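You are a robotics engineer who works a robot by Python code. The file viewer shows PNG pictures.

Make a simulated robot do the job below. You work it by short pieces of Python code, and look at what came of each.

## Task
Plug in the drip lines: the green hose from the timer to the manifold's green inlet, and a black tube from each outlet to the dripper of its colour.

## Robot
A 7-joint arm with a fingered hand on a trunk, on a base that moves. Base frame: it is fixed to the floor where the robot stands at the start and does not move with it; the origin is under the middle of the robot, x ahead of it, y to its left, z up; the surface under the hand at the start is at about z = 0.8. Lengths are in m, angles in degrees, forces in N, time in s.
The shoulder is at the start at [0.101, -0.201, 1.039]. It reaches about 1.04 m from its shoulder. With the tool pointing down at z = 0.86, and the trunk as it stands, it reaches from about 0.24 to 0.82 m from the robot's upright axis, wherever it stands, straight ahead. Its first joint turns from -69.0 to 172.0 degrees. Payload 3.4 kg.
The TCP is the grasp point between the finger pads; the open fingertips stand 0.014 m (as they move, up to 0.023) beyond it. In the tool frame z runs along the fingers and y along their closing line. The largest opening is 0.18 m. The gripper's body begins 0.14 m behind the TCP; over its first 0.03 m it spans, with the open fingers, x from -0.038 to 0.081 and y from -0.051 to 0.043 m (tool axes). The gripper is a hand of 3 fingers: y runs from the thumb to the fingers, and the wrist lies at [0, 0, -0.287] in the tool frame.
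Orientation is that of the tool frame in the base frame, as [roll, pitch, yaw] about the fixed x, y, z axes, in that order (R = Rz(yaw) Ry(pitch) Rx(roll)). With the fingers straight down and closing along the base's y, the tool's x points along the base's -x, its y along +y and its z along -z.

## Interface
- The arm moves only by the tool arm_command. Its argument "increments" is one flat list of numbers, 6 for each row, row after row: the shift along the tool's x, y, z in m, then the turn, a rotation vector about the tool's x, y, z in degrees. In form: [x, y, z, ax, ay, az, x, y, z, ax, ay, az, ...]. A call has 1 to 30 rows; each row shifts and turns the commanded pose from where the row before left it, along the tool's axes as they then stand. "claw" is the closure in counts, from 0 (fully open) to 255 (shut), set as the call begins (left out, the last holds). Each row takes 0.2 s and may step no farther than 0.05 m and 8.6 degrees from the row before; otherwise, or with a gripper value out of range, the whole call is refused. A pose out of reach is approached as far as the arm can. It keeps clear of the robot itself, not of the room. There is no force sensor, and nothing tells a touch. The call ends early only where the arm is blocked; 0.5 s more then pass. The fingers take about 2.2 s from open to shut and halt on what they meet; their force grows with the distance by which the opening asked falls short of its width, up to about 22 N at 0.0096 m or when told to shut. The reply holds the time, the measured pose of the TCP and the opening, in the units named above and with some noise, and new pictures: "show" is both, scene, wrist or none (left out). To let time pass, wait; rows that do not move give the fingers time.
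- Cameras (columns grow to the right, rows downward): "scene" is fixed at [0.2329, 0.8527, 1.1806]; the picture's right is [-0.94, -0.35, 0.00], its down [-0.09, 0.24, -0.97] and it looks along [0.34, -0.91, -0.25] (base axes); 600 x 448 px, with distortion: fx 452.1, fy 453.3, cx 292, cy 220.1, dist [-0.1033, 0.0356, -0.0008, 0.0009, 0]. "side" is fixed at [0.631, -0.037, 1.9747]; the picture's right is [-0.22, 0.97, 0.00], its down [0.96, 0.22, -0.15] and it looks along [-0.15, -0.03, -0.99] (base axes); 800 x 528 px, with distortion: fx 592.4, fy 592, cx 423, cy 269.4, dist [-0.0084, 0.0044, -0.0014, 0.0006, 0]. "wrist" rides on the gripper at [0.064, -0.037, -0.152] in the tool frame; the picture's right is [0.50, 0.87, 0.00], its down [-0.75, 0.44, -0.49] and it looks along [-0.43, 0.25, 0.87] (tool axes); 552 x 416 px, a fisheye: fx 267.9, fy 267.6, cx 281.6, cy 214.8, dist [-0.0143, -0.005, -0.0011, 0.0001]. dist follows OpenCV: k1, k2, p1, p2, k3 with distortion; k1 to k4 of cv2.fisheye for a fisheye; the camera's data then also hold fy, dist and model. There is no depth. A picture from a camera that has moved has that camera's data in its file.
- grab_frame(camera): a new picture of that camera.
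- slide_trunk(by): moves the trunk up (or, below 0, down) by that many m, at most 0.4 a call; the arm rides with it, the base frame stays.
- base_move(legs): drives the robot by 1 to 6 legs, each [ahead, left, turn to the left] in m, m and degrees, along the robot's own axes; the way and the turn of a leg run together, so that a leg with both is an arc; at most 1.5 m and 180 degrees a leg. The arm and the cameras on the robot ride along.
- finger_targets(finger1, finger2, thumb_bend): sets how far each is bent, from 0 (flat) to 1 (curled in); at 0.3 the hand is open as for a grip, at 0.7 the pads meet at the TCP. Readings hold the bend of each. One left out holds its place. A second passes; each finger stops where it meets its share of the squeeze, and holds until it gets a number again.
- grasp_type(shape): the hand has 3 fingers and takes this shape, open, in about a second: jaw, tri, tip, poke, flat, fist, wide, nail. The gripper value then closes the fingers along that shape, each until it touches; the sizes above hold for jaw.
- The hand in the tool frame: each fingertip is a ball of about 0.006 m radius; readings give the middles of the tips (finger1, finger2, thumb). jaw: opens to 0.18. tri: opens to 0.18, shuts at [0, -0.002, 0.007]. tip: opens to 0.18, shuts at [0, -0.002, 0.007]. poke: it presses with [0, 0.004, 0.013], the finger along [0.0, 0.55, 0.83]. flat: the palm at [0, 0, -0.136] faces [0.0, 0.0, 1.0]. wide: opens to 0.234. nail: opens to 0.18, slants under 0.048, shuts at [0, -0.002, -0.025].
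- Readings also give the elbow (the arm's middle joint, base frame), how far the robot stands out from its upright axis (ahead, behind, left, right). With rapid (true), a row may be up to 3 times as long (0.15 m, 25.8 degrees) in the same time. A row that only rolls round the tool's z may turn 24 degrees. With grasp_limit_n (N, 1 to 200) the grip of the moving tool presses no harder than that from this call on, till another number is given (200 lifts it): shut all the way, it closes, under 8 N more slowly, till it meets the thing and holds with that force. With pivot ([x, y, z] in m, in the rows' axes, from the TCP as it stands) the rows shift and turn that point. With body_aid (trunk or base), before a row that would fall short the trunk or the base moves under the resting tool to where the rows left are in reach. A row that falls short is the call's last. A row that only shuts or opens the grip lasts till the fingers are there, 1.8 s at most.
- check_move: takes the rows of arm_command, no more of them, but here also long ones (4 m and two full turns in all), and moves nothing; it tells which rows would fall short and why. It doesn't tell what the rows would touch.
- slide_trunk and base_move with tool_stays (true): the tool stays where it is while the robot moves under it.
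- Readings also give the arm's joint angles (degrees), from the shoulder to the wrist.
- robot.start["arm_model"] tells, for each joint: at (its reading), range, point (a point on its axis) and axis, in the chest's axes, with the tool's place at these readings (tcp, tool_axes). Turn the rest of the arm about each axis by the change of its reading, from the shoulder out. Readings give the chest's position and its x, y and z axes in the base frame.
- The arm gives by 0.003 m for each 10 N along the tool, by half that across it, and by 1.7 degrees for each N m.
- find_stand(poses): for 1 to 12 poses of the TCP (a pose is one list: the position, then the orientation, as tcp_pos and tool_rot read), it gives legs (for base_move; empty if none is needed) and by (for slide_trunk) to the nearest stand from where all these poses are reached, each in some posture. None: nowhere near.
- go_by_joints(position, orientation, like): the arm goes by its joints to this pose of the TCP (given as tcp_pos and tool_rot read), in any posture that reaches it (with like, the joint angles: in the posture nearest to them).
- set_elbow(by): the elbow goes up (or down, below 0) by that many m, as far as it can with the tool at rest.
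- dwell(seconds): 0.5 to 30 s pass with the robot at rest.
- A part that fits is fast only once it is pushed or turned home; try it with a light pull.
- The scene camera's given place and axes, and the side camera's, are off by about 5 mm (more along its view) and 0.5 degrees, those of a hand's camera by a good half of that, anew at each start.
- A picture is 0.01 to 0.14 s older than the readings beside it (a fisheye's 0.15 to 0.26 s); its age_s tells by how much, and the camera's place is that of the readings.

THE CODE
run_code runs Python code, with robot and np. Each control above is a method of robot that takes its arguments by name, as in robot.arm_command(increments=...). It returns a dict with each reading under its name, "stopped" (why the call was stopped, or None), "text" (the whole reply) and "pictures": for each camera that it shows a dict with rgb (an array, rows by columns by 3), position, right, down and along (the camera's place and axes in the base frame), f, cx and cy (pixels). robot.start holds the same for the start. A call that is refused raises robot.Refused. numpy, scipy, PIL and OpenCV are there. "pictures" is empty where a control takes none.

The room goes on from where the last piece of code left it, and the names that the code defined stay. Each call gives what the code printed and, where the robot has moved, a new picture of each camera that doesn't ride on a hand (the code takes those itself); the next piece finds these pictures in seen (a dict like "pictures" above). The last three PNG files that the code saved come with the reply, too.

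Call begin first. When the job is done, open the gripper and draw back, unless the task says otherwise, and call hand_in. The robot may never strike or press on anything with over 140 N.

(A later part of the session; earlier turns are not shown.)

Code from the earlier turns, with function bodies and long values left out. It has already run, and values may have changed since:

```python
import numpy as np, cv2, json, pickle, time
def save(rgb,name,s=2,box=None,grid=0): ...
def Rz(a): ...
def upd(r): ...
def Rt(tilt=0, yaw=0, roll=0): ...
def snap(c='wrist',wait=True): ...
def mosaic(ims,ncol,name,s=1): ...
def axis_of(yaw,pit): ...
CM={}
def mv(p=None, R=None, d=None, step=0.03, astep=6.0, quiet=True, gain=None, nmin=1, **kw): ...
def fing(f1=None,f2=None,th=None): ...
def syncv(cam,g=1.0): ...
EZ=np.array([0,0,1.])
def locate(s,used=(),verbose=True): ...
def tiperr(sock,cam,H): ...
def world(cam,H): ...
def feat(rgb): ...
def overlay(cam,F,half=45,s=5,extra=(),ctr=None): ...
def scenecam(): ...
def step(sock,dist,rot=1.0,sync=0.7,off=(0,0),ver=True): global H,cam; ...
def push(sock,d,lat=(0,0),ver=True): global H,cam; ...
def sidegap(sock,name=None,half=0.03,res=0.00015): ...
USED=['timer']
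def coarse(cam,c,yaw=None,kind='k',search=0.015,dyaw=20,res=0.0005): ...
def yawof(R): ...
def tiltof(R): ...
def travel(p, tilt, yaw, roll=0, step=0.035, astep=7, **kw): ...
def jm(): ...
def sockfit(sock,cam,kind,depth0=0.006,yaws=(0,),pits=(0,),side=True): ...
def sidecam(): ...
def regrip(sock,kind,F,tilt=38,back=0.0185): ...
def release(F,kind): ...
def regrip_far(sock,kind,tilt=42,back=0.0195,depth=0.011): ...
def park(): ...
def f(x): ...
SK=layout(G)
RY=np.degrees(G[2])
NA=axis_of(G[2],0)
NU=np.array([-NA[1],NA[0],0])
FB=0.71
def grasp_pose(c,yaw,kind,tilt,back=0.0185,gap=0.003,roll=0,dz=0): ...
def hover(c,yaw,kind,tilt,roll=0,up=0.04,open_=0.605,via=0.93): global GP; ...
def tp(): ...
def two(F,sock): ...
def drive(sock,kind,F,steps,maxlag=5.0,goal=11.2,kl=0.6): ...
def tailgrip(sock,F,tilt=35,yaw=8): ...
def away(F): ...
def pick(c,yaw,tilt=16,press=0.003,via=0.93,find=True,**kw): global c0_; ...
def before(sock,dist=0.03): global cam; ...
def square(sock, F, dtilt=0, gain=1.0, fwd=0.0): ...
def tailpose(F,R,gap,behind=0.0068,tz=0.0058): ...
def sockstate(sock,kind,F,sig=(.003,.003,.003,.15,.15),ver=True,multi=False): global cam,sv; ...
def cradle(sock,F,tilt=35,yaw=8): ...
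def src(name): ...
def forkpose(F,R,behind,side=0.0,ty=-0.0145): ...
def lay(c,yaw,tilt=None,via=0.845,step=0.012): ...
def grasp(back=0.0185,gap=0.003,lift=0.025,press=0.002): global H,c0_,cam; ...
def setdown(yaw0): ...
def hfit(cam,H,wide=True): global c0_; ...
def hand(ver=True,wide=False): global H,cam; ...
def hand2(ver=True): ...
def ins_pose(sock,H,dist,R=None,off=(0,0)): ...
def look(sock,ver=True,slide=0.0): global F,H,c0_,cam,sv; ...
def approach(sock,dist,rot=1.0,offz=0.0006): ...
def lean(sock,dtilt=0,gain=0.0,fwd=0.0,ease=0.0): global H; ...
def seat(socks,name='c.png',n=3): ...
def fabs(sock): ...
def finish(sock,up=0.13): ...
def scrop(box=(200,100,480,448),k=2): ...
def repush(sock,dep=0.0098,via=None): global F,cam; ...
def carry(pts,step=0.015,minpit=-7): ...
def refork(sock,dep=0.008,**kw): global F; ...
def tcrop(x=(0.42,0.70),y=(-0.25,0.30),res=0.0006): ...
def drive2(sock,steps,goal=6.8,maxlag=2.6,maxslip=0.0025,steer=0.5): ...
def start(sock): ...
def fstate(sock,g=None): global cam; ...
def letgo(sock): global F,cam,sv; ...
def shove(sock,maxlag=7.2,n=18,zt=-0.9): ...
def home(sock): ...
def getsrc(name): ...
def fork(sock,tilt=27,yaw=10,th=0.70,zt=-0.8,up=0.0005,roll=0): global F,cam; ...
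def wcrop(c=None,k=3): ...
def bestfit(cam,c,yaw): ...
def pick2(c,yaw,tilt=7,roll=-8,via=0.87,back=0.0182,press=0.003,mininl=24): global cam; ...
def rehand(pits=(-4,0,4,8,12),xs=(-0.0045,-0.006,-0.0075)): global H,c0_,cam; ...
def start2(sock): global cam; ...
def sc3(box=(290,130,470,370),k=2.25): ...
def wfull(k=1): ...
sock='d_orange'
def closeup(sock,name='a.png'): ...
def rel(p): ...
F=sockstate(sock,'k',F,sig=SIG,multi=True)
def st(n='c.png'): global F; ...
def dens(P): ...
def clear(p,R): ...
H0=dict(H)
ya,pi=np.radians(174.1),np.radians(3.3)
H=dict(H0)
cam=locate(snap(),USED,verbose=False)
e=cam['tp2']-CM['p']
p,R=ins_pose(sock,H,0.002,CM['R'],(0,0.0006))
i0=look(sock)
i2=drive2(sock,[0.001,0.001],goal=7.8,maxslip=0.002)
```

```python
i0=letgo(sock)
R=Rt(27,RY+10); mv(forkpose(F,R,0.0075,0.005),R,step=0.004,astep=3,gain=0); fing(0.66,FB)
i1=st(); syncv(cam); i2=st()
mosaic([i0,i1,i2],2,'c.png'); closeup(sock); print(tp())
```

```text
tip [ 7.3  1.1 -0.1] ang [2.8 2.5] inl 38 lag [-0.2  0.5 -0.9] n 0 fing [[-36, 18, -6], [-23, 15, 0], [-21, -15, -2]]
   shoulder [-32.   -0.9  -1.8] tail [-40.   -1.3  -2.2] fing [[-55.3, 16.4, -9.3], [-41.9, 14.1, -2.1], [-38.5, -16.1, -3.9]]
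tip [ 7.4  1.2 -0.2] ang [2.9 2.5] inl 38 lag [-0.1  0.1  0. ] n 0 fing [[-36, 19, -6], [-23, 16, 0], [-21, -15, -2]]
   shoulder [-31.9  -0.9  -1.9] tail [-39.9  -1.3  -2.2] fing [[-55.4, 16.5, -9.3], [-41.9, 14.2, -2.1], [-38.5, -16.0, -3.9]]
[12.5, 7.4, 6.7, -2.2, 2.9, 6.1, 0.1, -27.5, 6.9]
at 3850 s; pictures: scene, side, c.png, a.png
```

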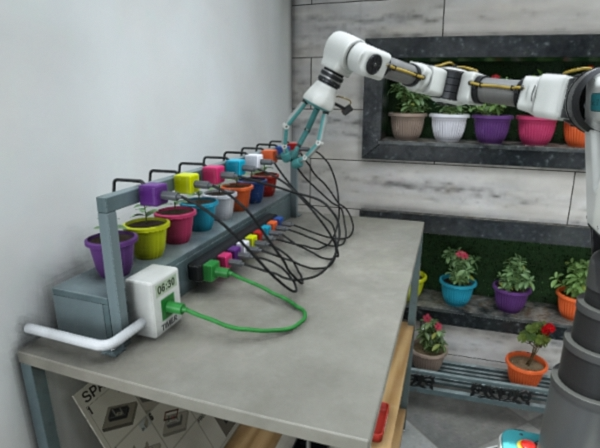

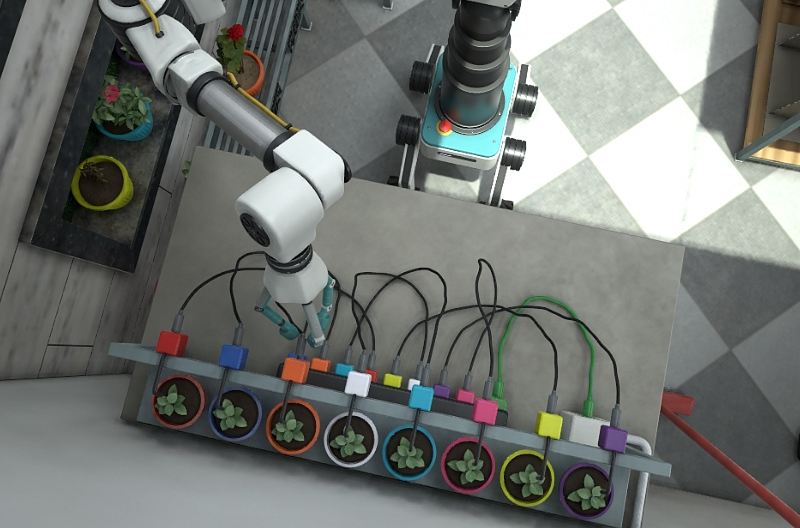

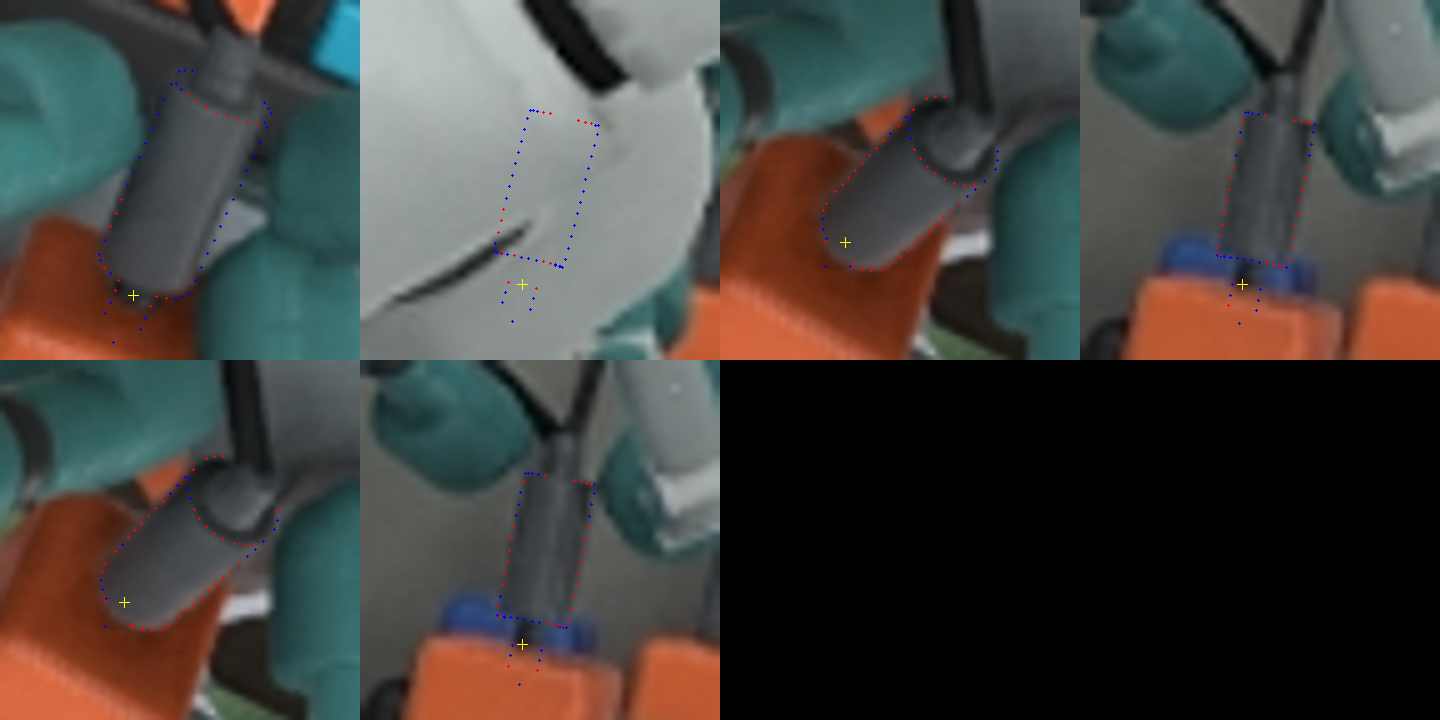

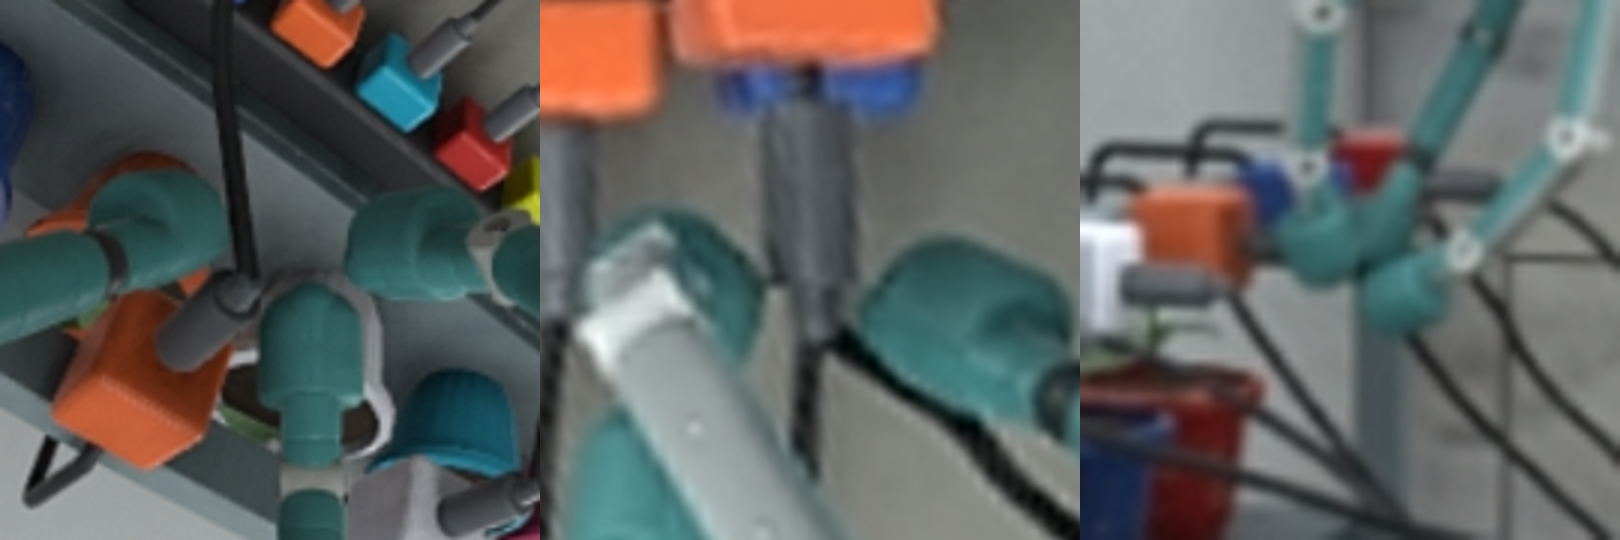

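```python
mv(d=NA*0.0027-NU*0.0055+EZ*0.0008,step=0.002,nmin=3,gain=0)
ims=[st()]
fing(th=0.645); ims.append(st()); print(tp())
mosaic(ims,2,'c.png'); closeup(sock)
```

```text
tip [7.1 1.3 0.1] ang [2.6 3.1] inl 30 lag [ 0.2  0.8 -0.2] n 0 fing [[-34, 13, -6], [-20, 10, 1], [-18, -20, -1]]
   shoulder [-32.2  -0.6  -2. ] tail [-40.2  -0.9  -2.5] fing [[-52.4, 11.7, -8.7], [-38.9, 9.4, -1.5], [-35.5, -20.8, -3.3]]
tip [7.  1.2 0. ] ang [2.5 2.8] inl 25 lag [ 0.2  0.8 -0.2] n 0 fing [[-34, 13, -6], [-20, 10, 1], [-18, -13, -1]]
   shoulder [-32.3  -0.5  -1.9] tail [-40.3  -0.8  -2.3] fing [[-52.4, 11.8, -8.7], [-38.9, 9.5, -1.5], [-36.1, -13.6, -2.9]]
[12.5, 7.4, 6.7, -2.2, 2.9, 6.1, -0.7, -20.3, 6.8]
at 3855 s; pictures: scene, side, c.png, a.png
```

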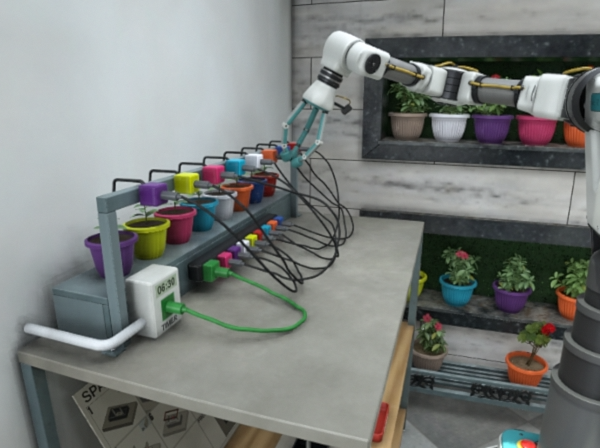

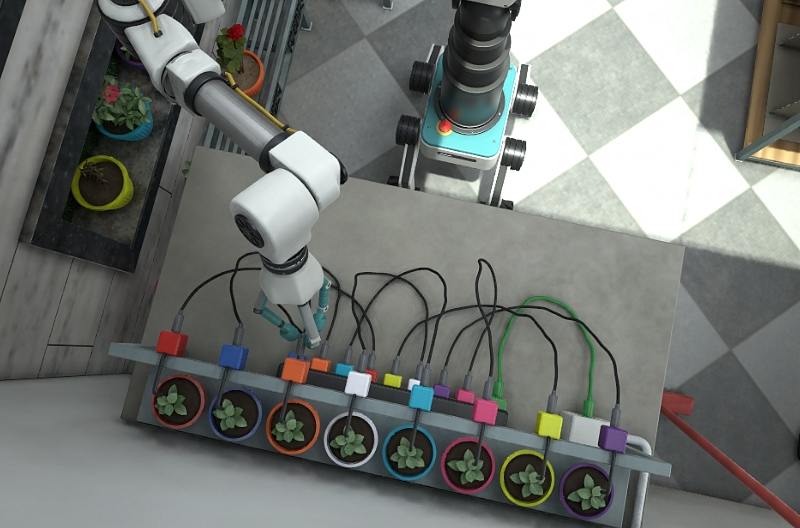

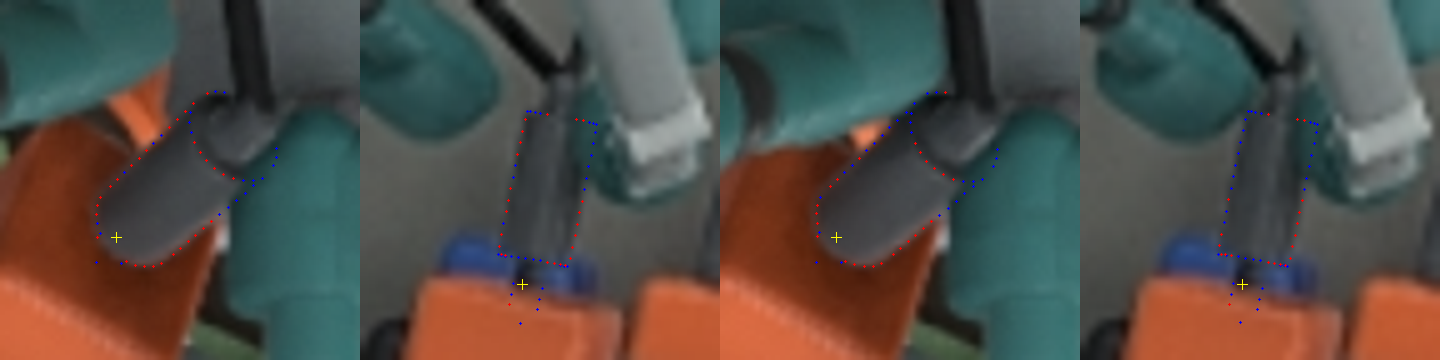

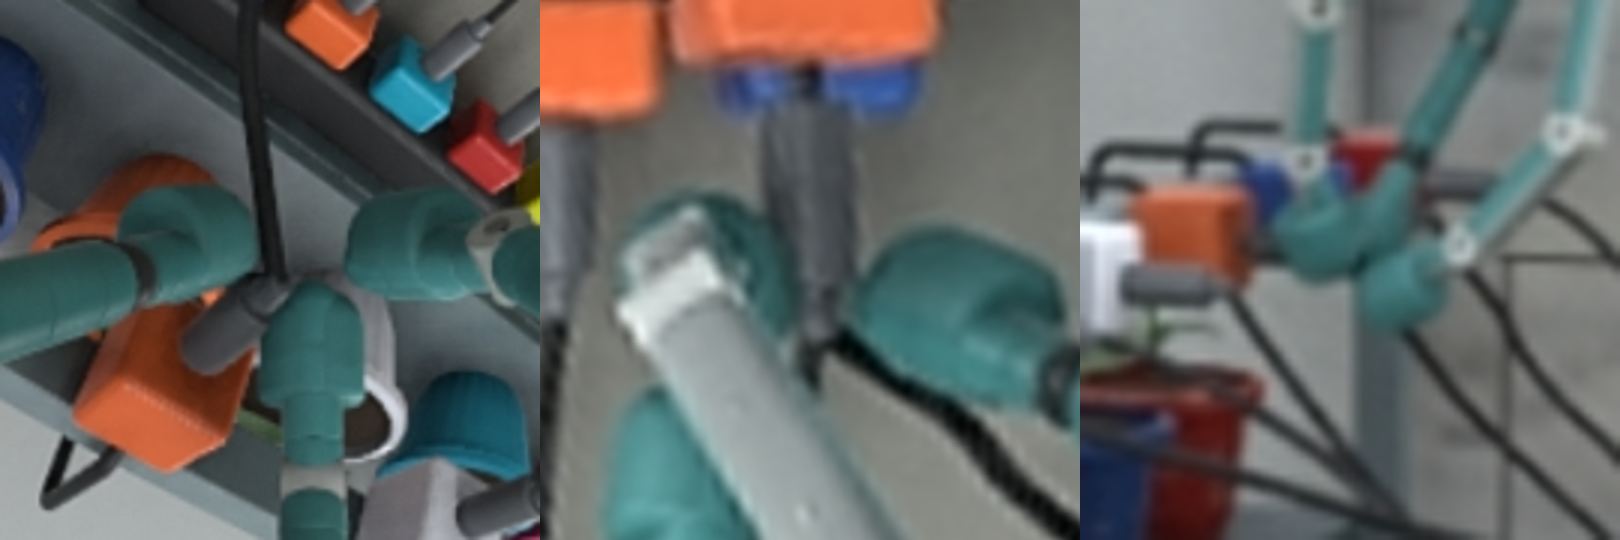

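```python
mid=SK[sock]+(NA*-0.0375+NU*-0.002+EZ*-0.0022)
Q=Rz(-3); mv(mid+Q@(CM['p']-mid)-NA*0.0003,Q@CM['R'],nmin=3,gain=0)
ims=[]
fing(th=0.66); ims.append(st()); print(tp())
fing(th=0.675); ims.append(st()); print(tp())
mosaic(ims,2,'c.png'); closeup(sock)
```

```text
tip [ 6.4 -1.3  1. ] ang [-4.8  4.3] inl 13 lag [-0.1  0.5  0.9] n 0 fing [[-34, 9, -4], [-21, 7, 5], [-20, -7, 1]]
   shoulder [-32.8   2.   -2. ] tail [-40.7   2.7  -2.6] fing [[-52.3, 12.3, -7.5], [-39.5, 9.8, 2.0], [-39.8, -4.8, -1.0]]
[12.5, 7.4, 6.7, -2.9, 3.5, 3.7, 0.2, -11.0, 5.5]
tip [ 6.1  1.8 -0.7] ang [ 3.1 -3.2] inl 21 lag [-0.3  1.2  2. ] n 0 fing [[-32, 14, -9], [-20, 9, -2], [-18, -7, -5]]
   shoulder [-33.2  -0.3   1.5] tail [-41.2  -0.8   1.9] fing [[-52.5, 13.0, -6.4], [-39.9, 7.9, -0.2], [-37.8, -7.8, -2.9]]
[12.5, 7.4, 6.7, -1.0, 0.9, 6.6, -0.1, -14.9, 9.0]
at 3863 s; pictures: scene, side, c.png, a.png
```

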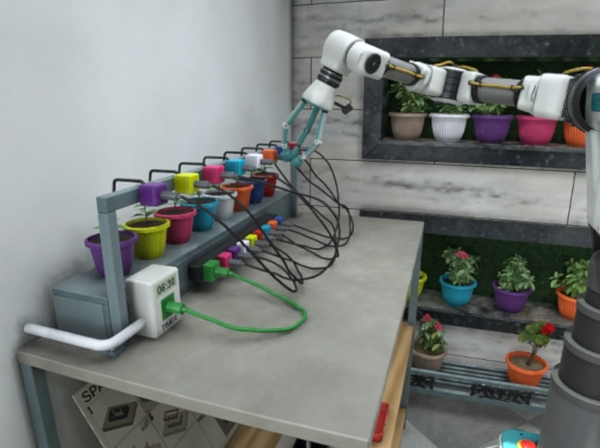

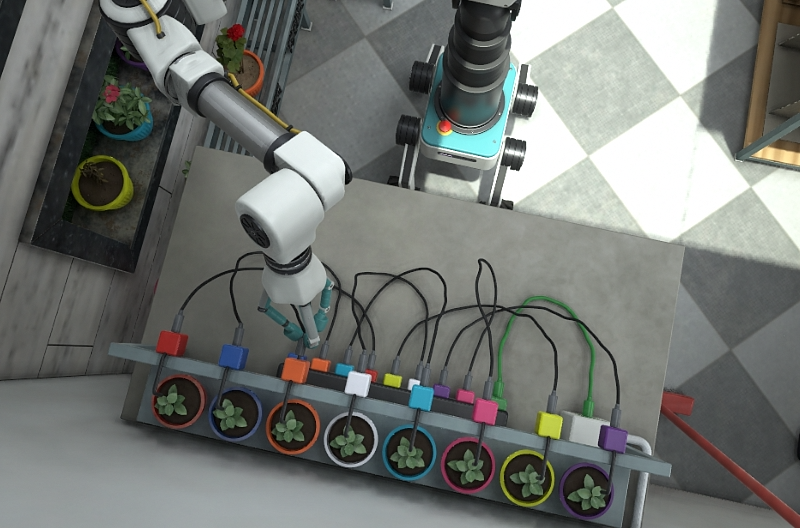

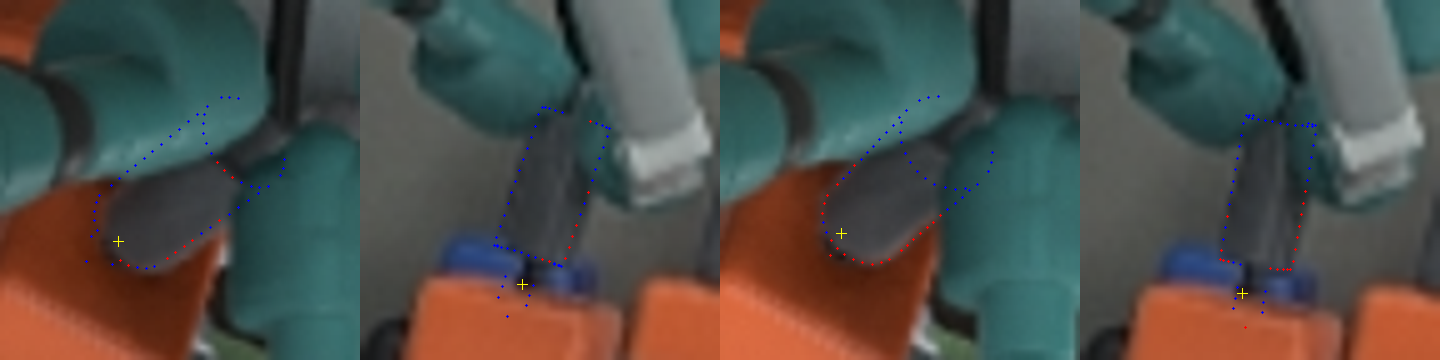

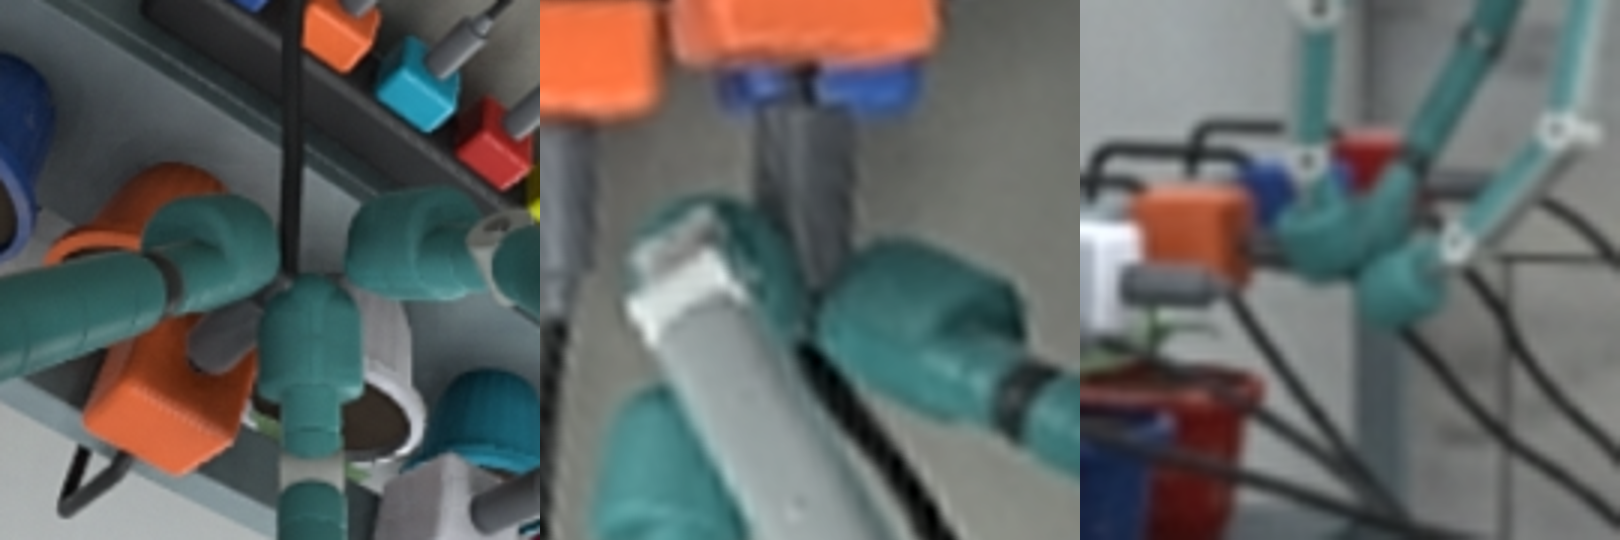

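```python
ims=[]
mv(d=NA*0.001+NU*0.0007+EZ*0.0015,nmin=3,gain=0); ims.append(st()); print(tp()); fstate(sock)
mv(d=NA*0.001+EZ*0.0005,nmin=3,gain=0); ims.append(st()); print(tp()); fstate(sock)
mosaic(ims,2,'c.png'); closeup(sock)
```

```text
tip [6.6 0.7 0.4] ang [0.6 6.1] inl 16 lag [-1.3 -0.2  0.1] n 0 fing [[-34, 12, -1], [-21, 7, 4], [-19, -9, 1]]
   shoulder [-32.6   0.2  -3.8] tail [-40.5   0.1  -4.7] fing [[-52.6, 12.2, -6.8], [-39.9, 7.2, -0.7], [-37.8, -8.5, -3.3]]
[12.5, 7.4, 6.7, -1.0, 0.9, 6.6, -0.1, -14.9, 9.0]
fork [-38.8  -0.7  -1.9] half 7.8 front -39.9 thumb -37.8 lag [-1.3 -0.2  0.2] n 0
tip [6.8 0.5 0.7] ang [0.  6.2] inl 17 lag [-2.2 -0.1  0.1] n 0 fing [[-34, 12, -1], [-21, 7, 4], [-19, -9, 1]]
   shoulder [-32.4   0.5  -3.6] tail [-40.3   0.5  -4.4] fing [[-52.4, 12.4, -6.3], [-39.7, 7.3, -0.2], [-37.6, -8.4, -2.9]]
[12.5, 7.4, 6.7, -1.0, 0.9, 6.6, -0.1, -14.9, 9.0]
fork [-38.   -0.2  -1.7] half 7.8 front -39.0 thumb -37.0 lag [-1.5  0.2 -0. ] n 0
at 3867 s; pictures: scene, side, c.png, a.png
```

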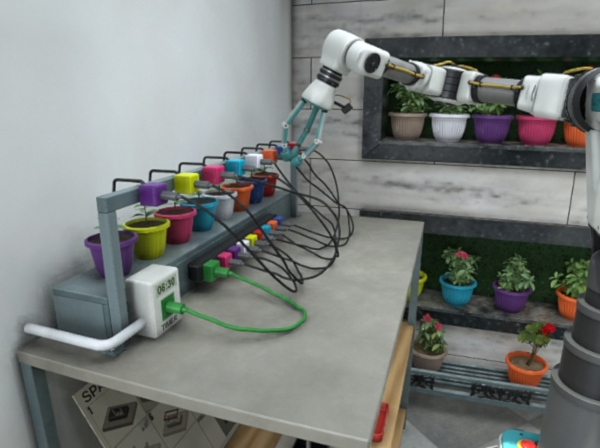

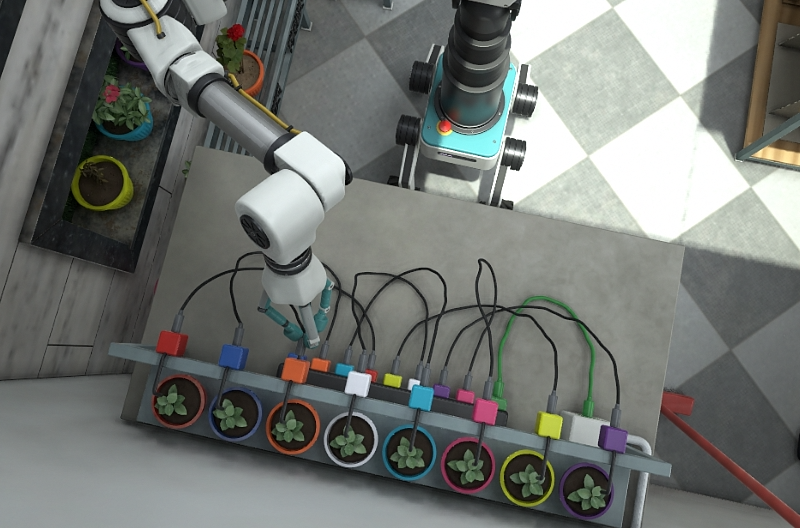

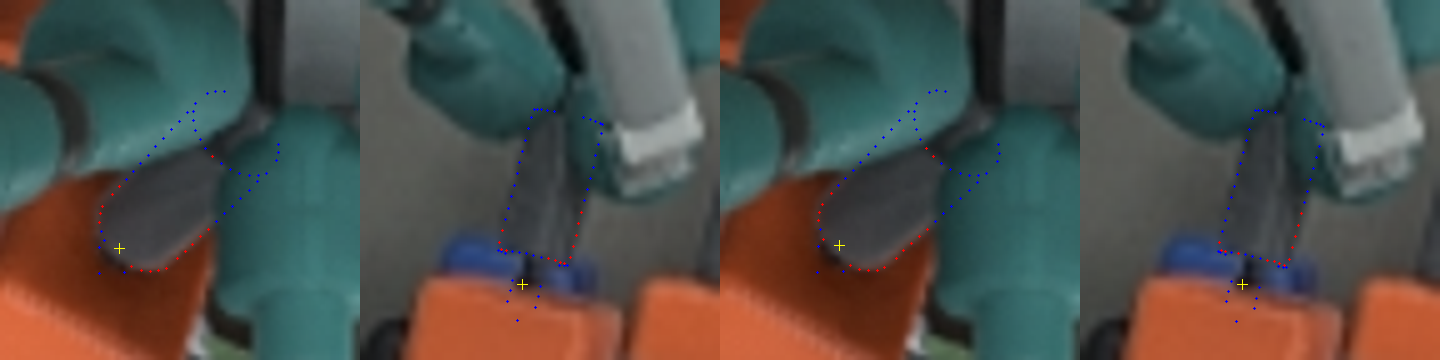

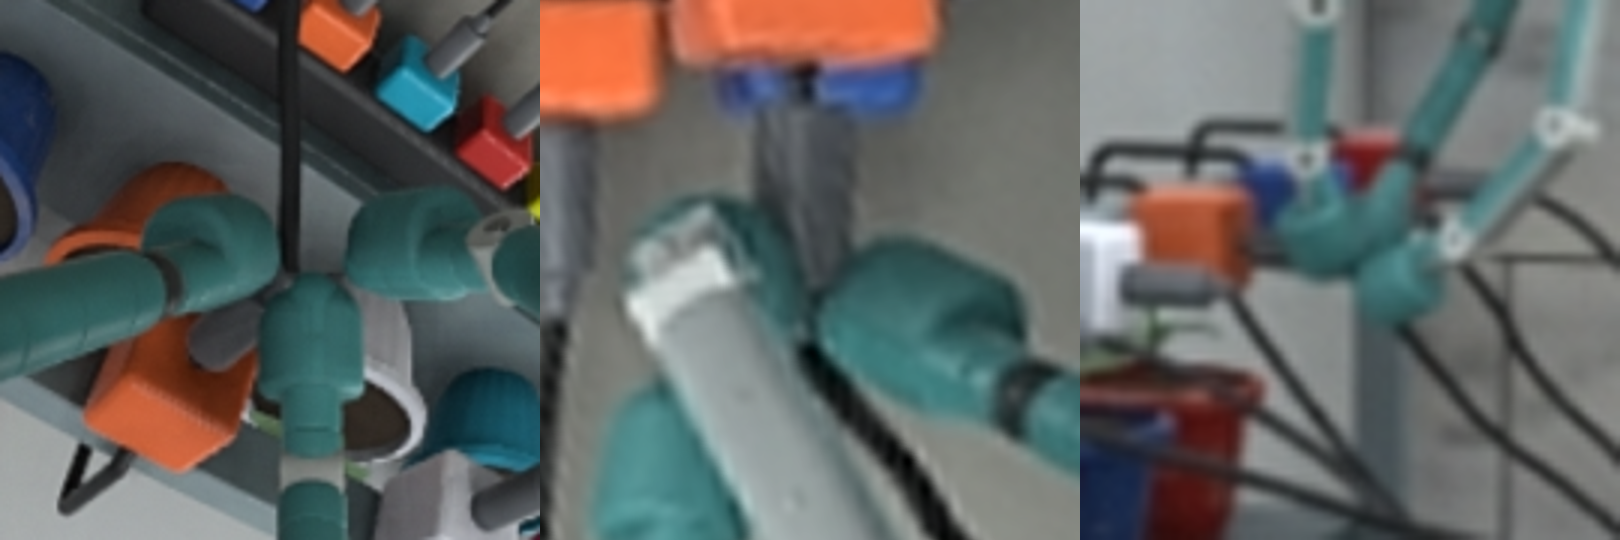

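```python
ims=[]
mv(d=EZ*0.0013,nmin=3,gain=0); ims.append(st()); fstate(sock)
mv(d=EZ*0.0012,nmin=3,gain=0); ims.append(st()); fstate(sock)
fing(th=0.70); ims.append(st()); print(tp()); fstate(sock)
mosaic(ims,2,'c.png'); closeup(sock)
```

```text
tip [7.2 1.  0.1] ang [-0.4  4.5] inl 18 lag [-2.   0.4 -0.1] n 0 fing [[-34, 11, -1], [-21, 6, 4], [-19, -9, 2]]
   shoulder [-32.1   1.2  -3. ] tail [-40.1   1.3  -3.6] fing [[-52.2, 12.8, -5.2], [-39.5, 7.7, 0.8], [-37.4, -7.9, -1.8]]
fork [-38.5  -0.1  -0.4] half 7.8 front -39.5 thumb -37.4 lag [-2.   0.3 -0. ] n 0
tip [7.2 0.1 0.3] ang [-2.3  5.1] inl 15 lag [-2.  -0.1  0.2] n 0 fing [[-34, 10, 1], [-21, 5, 6], [-18, -10, 3]]
   shoulder [-32.    1.7  -3.2] tail [-40.    2.   -3.9] fing [[-52.2, 12.4, -3.7], [-39.5, 7.3, 2.4], [-37.5, -8.4, -0.2]]
fork [-38.5  -0.6   1.1] half 7.8 front -39.5 thumb -37.5 lag [-2.  -0.1  0.2] n 0
tip [7.  0.6 0.7] ang [1.4 2.8] inl 16 lag [-1.3 -1.2  1.1] n 0 fing [[-33, 12, -1], [-20, 10, 5], [-20, -5, 4]]
   shoulder [-32.3  -0.4  -1.2] tail [-40.3  -0.6  -1.6] fing [[-51.6, 11.3, -2.8], [-39.5, 9.0, 3.6], [-38.5, -5.2, 2.8]]
[12.5, 7.4, 6.7, -0.9, 3.8, 6.2, 0.0, -10.4, 6.6]
fork [-39.    1.9   3.2] half 7.1 front -39.5 thumb -38.5 lag [-1.3 -1.2  1.1] n 0
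at 3874 s; pictures: scene, side, c.png, a.png
```

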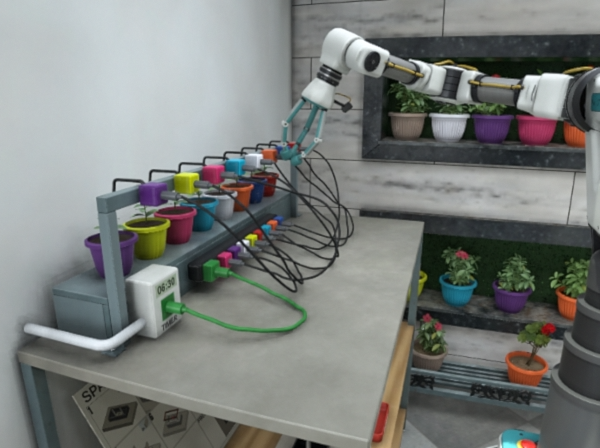

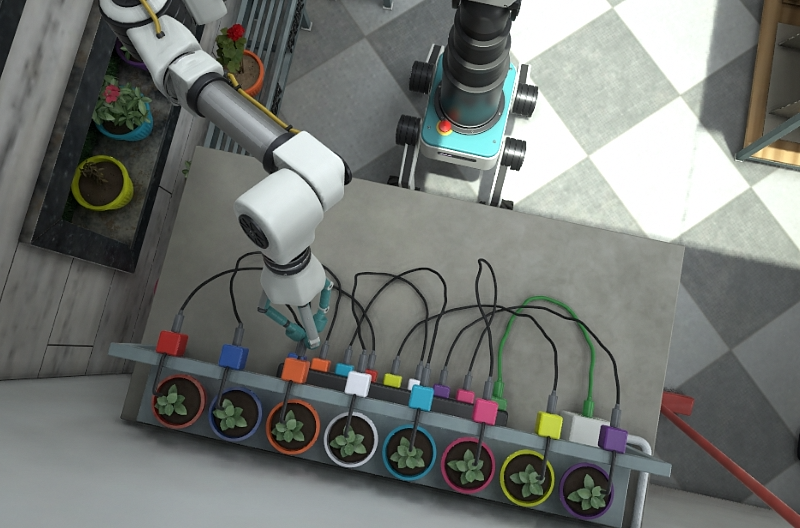

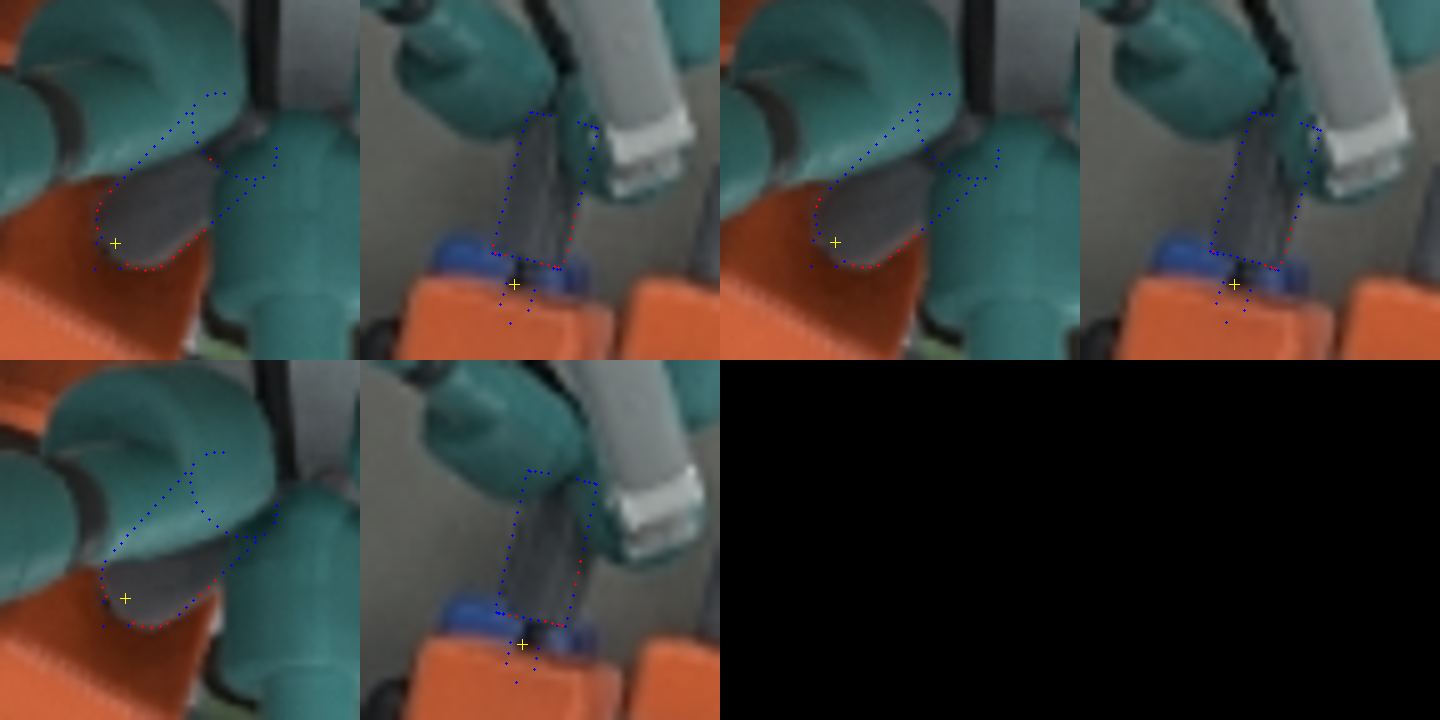

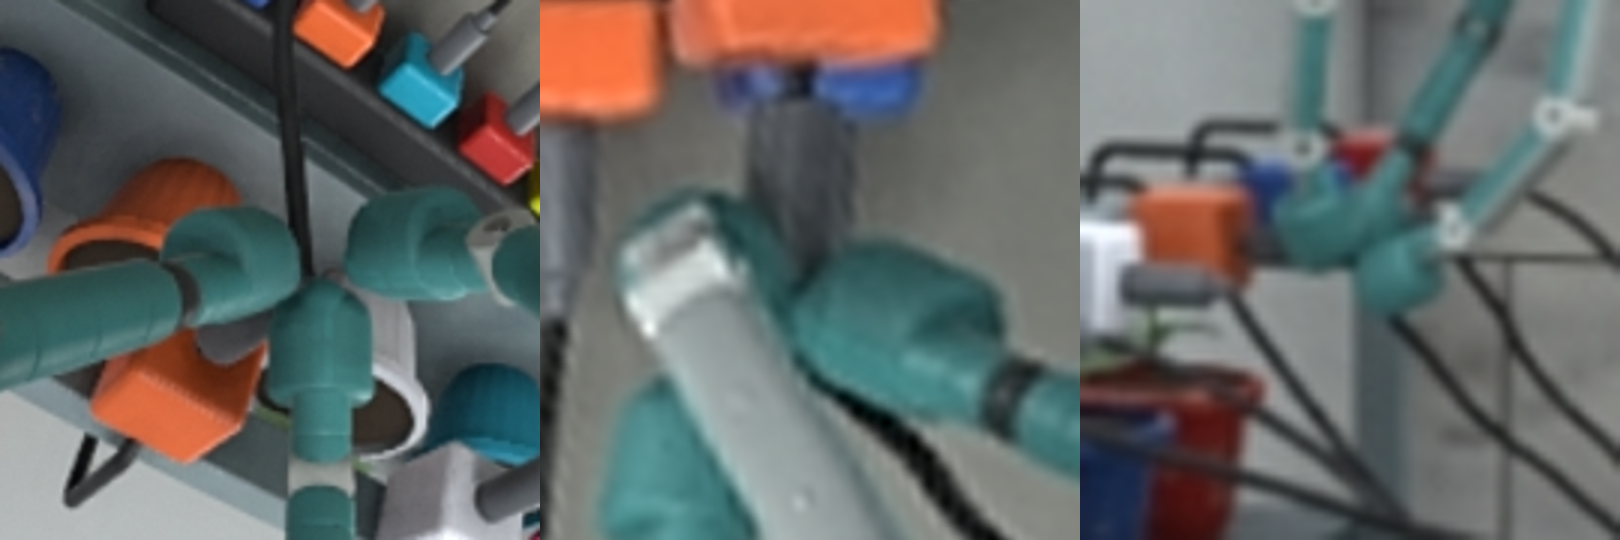

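```python
ims=[]
mv(d=-NA*0.001,nmin=2,gain=0)
fing(th=0.655); ims.append(st()); print(tp()); fstate(sock)
mv(d=-NA*0.0008,nmin=2,gain=0)
mid,lag=fstate(sock)
mv(d=EZ*(-1.6-mid[2])/1000,step=0.0015,nmin=3,gain=0); ims.append(st()); print(tp()); fstate(sock)
mosaic(ims,2,'c.png'); closeup(sock)
```

```text
tip [ 7.3  0.7 -0.3] ang [0.5 4.9] inl 17 lag [-0.3  0.3  0.5] n 0 fing [[-33, 13, 2], [-19, 9, 9], [-19, -10, 6]]
   shoulder [-31.9   0.3  -3.6] tail [-39.9   0.3  -4.3] fing [[-51.5, 12.8, -3.4], [-37.8, 9.0, 5.3], [-38.0, -9.7, 2.3]]
[12.5, 7.4, 6.7, -3.2, 2.2, 4.9, 0.2, -16.4, 6.4]
fork [-38.3  -1.2   4. ] half 9.1 front -38.8 thumb -37.8 lag [-0.3  0.3  0.8] n 0
fork [-38.7  -1.8   4.2] half 9.2 front -38.7 thumb -38.7 lag [-0.3 -0.4  1.3] n 0
tip [6.4 0.5 0.7] ang [1.3 5.6] inl 19 lag [0.4 0.2 0.8] n 0 fing [[-33, 13, -4], [-7, 12, 3], [-19, -10, 0]]
   shoulder [-32.8  -0.4  -3.2] tail [-40.8  -0.5  -4. ] fing [[-51.6, 12.7, -8.9], [-26.8, 11.7, 0.5], [-37.7, -10.4, -3.9]]
[12.5, 7.4, 6.7, -13.7, 3.6, 9.3, 0.2, -17.1, 7.2]
fork [-38.3  -0.7  -2.7] half 8.2 front -39.6 thumb -37.1 lag [ 0.3 -0.2  0.8] n 0
at 3900 s; pictures: scene, side, c.png, a.png
```

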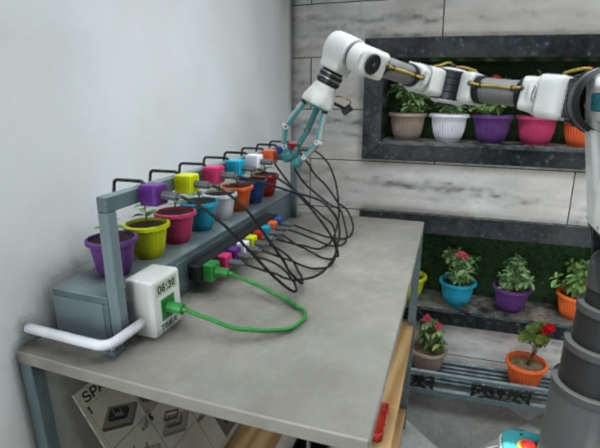

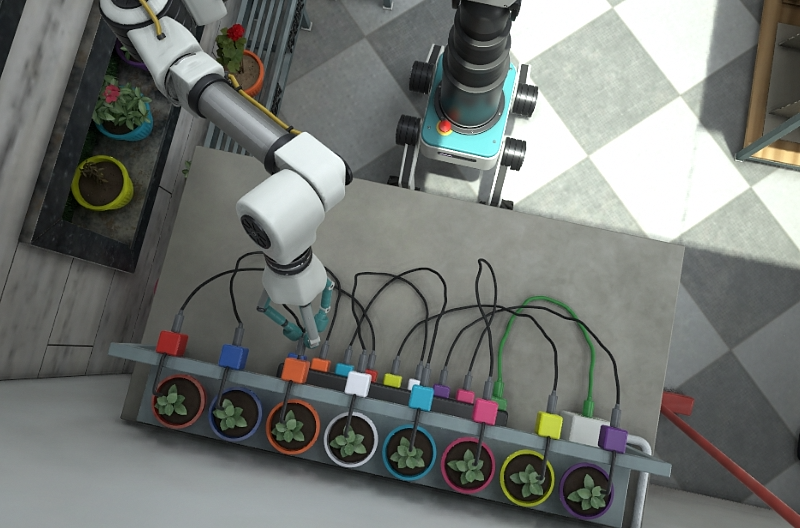

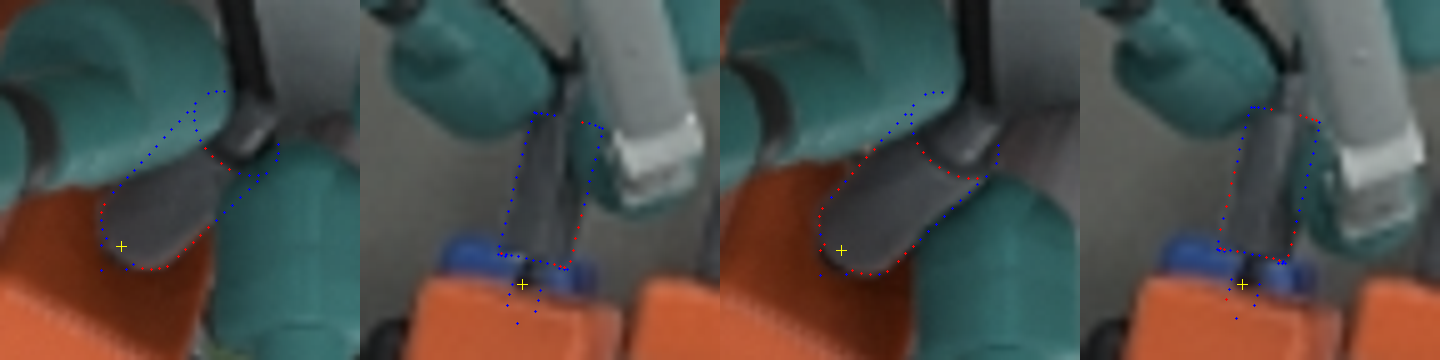

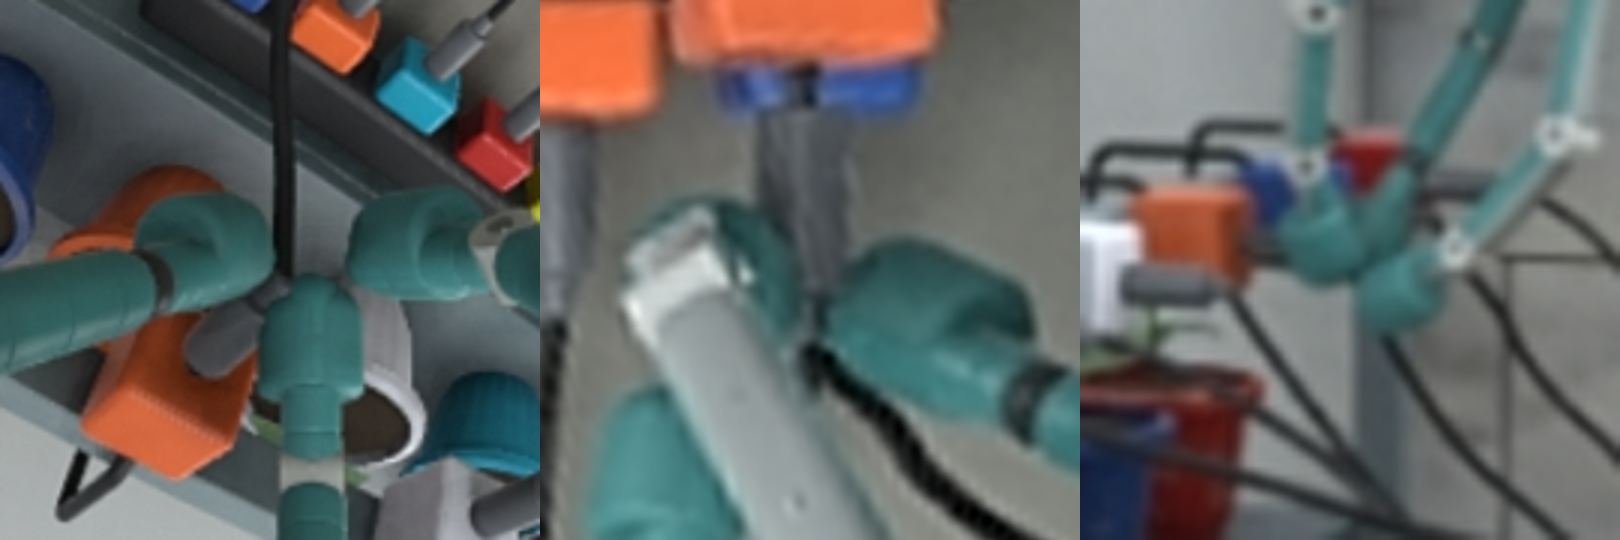

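```python
ims=[]
for i in range(4):
    r=robot.dwell(seconds=0.5); upd(r); print(r['time'],tp(),r['bend'],np.round(r['tcp_pos'],4))
    ims.append(wcrop())
mosaic(ims,4,'a.png',0.8); fstate(sock)
```

```text
3900.6 [12.5, 7.4, 6.7, -1.3, 1.3, 4.8, -0.5, -15.3, 7.9] [0.66, 0.72, 0.66] [ 0.6383 -0.2222  1.0367]
3901.6 [12.5, 7.4, 6.7, -1.3, 1.3, 4.8, -0.5, -15.3, 7.9] [0.66, 0.72, 0.66] [ 0.6383 -0.2222  1.0367]
3902.6 [12.5, 7.4, 6.7, -1.3, 1.3, 4.8, -0.5, -15.3, 7.9] [0.66, 0.72, 0.66] [ 0.6383 -0.2222  1.0367]
3903.6 [12.5, 7.4, 6.7, -1.3, 1.3, 4.8, -0.5, -15.3, 7.9] [0.66, 0.72, 0.66] [ 0.6383 -0.2222  1.0367]
fork [-38.3  -0.6  -2.7] half 8.2 front -39.6 thumb -37.1 lag [ 0.3 -0.1  0.8] n 0
at 3905 s; pictures: scene, side, a.png
```

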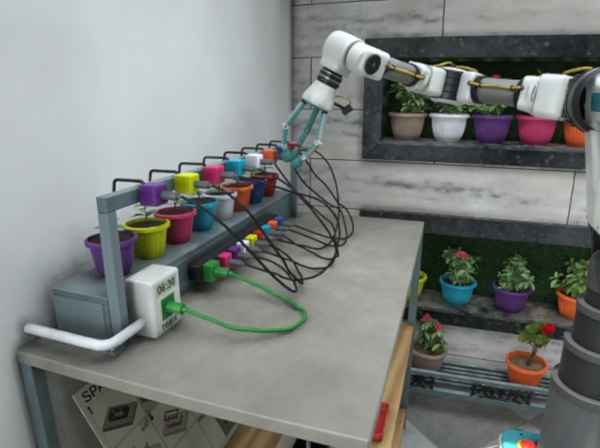

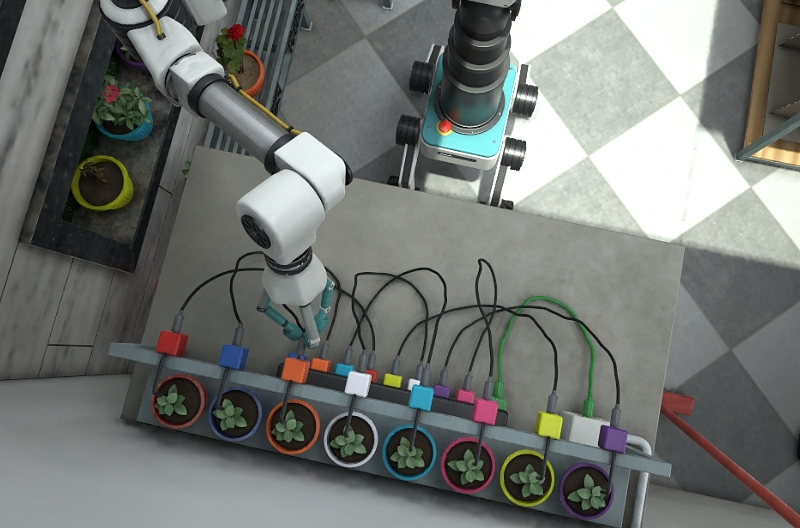

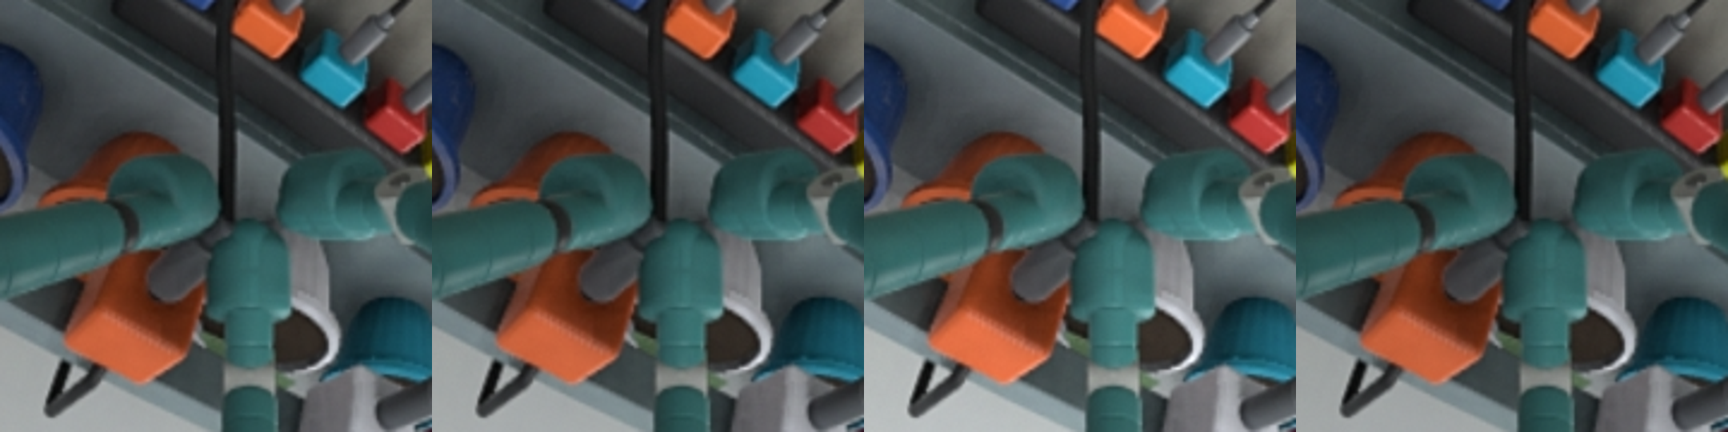

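```python
g=[]
mv(d=EZ*0.0008+NA*0.0015,nmin=2,gain=0); fstate(sock,g)
for i in range(3):
    mv(d=NA*0.0015+EZ*0.0003,nmin=2,gain=0); mid,lag=fstate(sock,g); print(tp())
    if mid[2]>1.5 or abs(mid[1])>3: break
mosaic(g,8,'b.png',0.8); save(st(),'c.png',1.3); closeup(sock)
```

```text
fork [-37.8   0.6  -2.2] half 8.2 front -39.0 thumb -36.5 lag [-0.6  1.1  0.5] n 0
fork [-39.3  -2.7  -1.7] half 8.3 front -41.1 thumb -37.4 lag [-2.1 -0.4  0.8] n 0
[12.5, 7.4, 6.7, 1.7, -0.1, 5.6, -0.3, -17.0, 5.7]
fork [-37.9  -1.6  -1.5] half 9.2 front -39.8 thumb -36.0 lag [-2.8 -0.1  0.6] n 0
[12.5, 7.4, 6.7, 0.5, 1.5, 4.8, -0.3, -17.3, 7.0]
fork [-37.1  -1.9  -1.4] half 9.2 front -39.0 thumb -35.2 lag [-3.4 -0.4  0.4] n 0
[12.5, 7.4, 6.7, 0.5, 1.5, 4.8, -0.3, -17.3, 7.0]
tip [6.8 0.1 1.2] ang [-1.2  8.4] inl 19 lag [-3.4 -0.4  0.4] n 0 fing [[-31, 11, 0], [-20, 6, 5], [-16, -12, 3]]
   shoulder [-32.2   0.9  -4.6] tail [-40.1   1.   -5.7] fing [[-49.5, 12.1, -7.6], [-39.0, 7.3, -0.5], [-35.2, -11.2, -2.3]]
at 3913 s; pictures: scene, side, c.png, a.png
```

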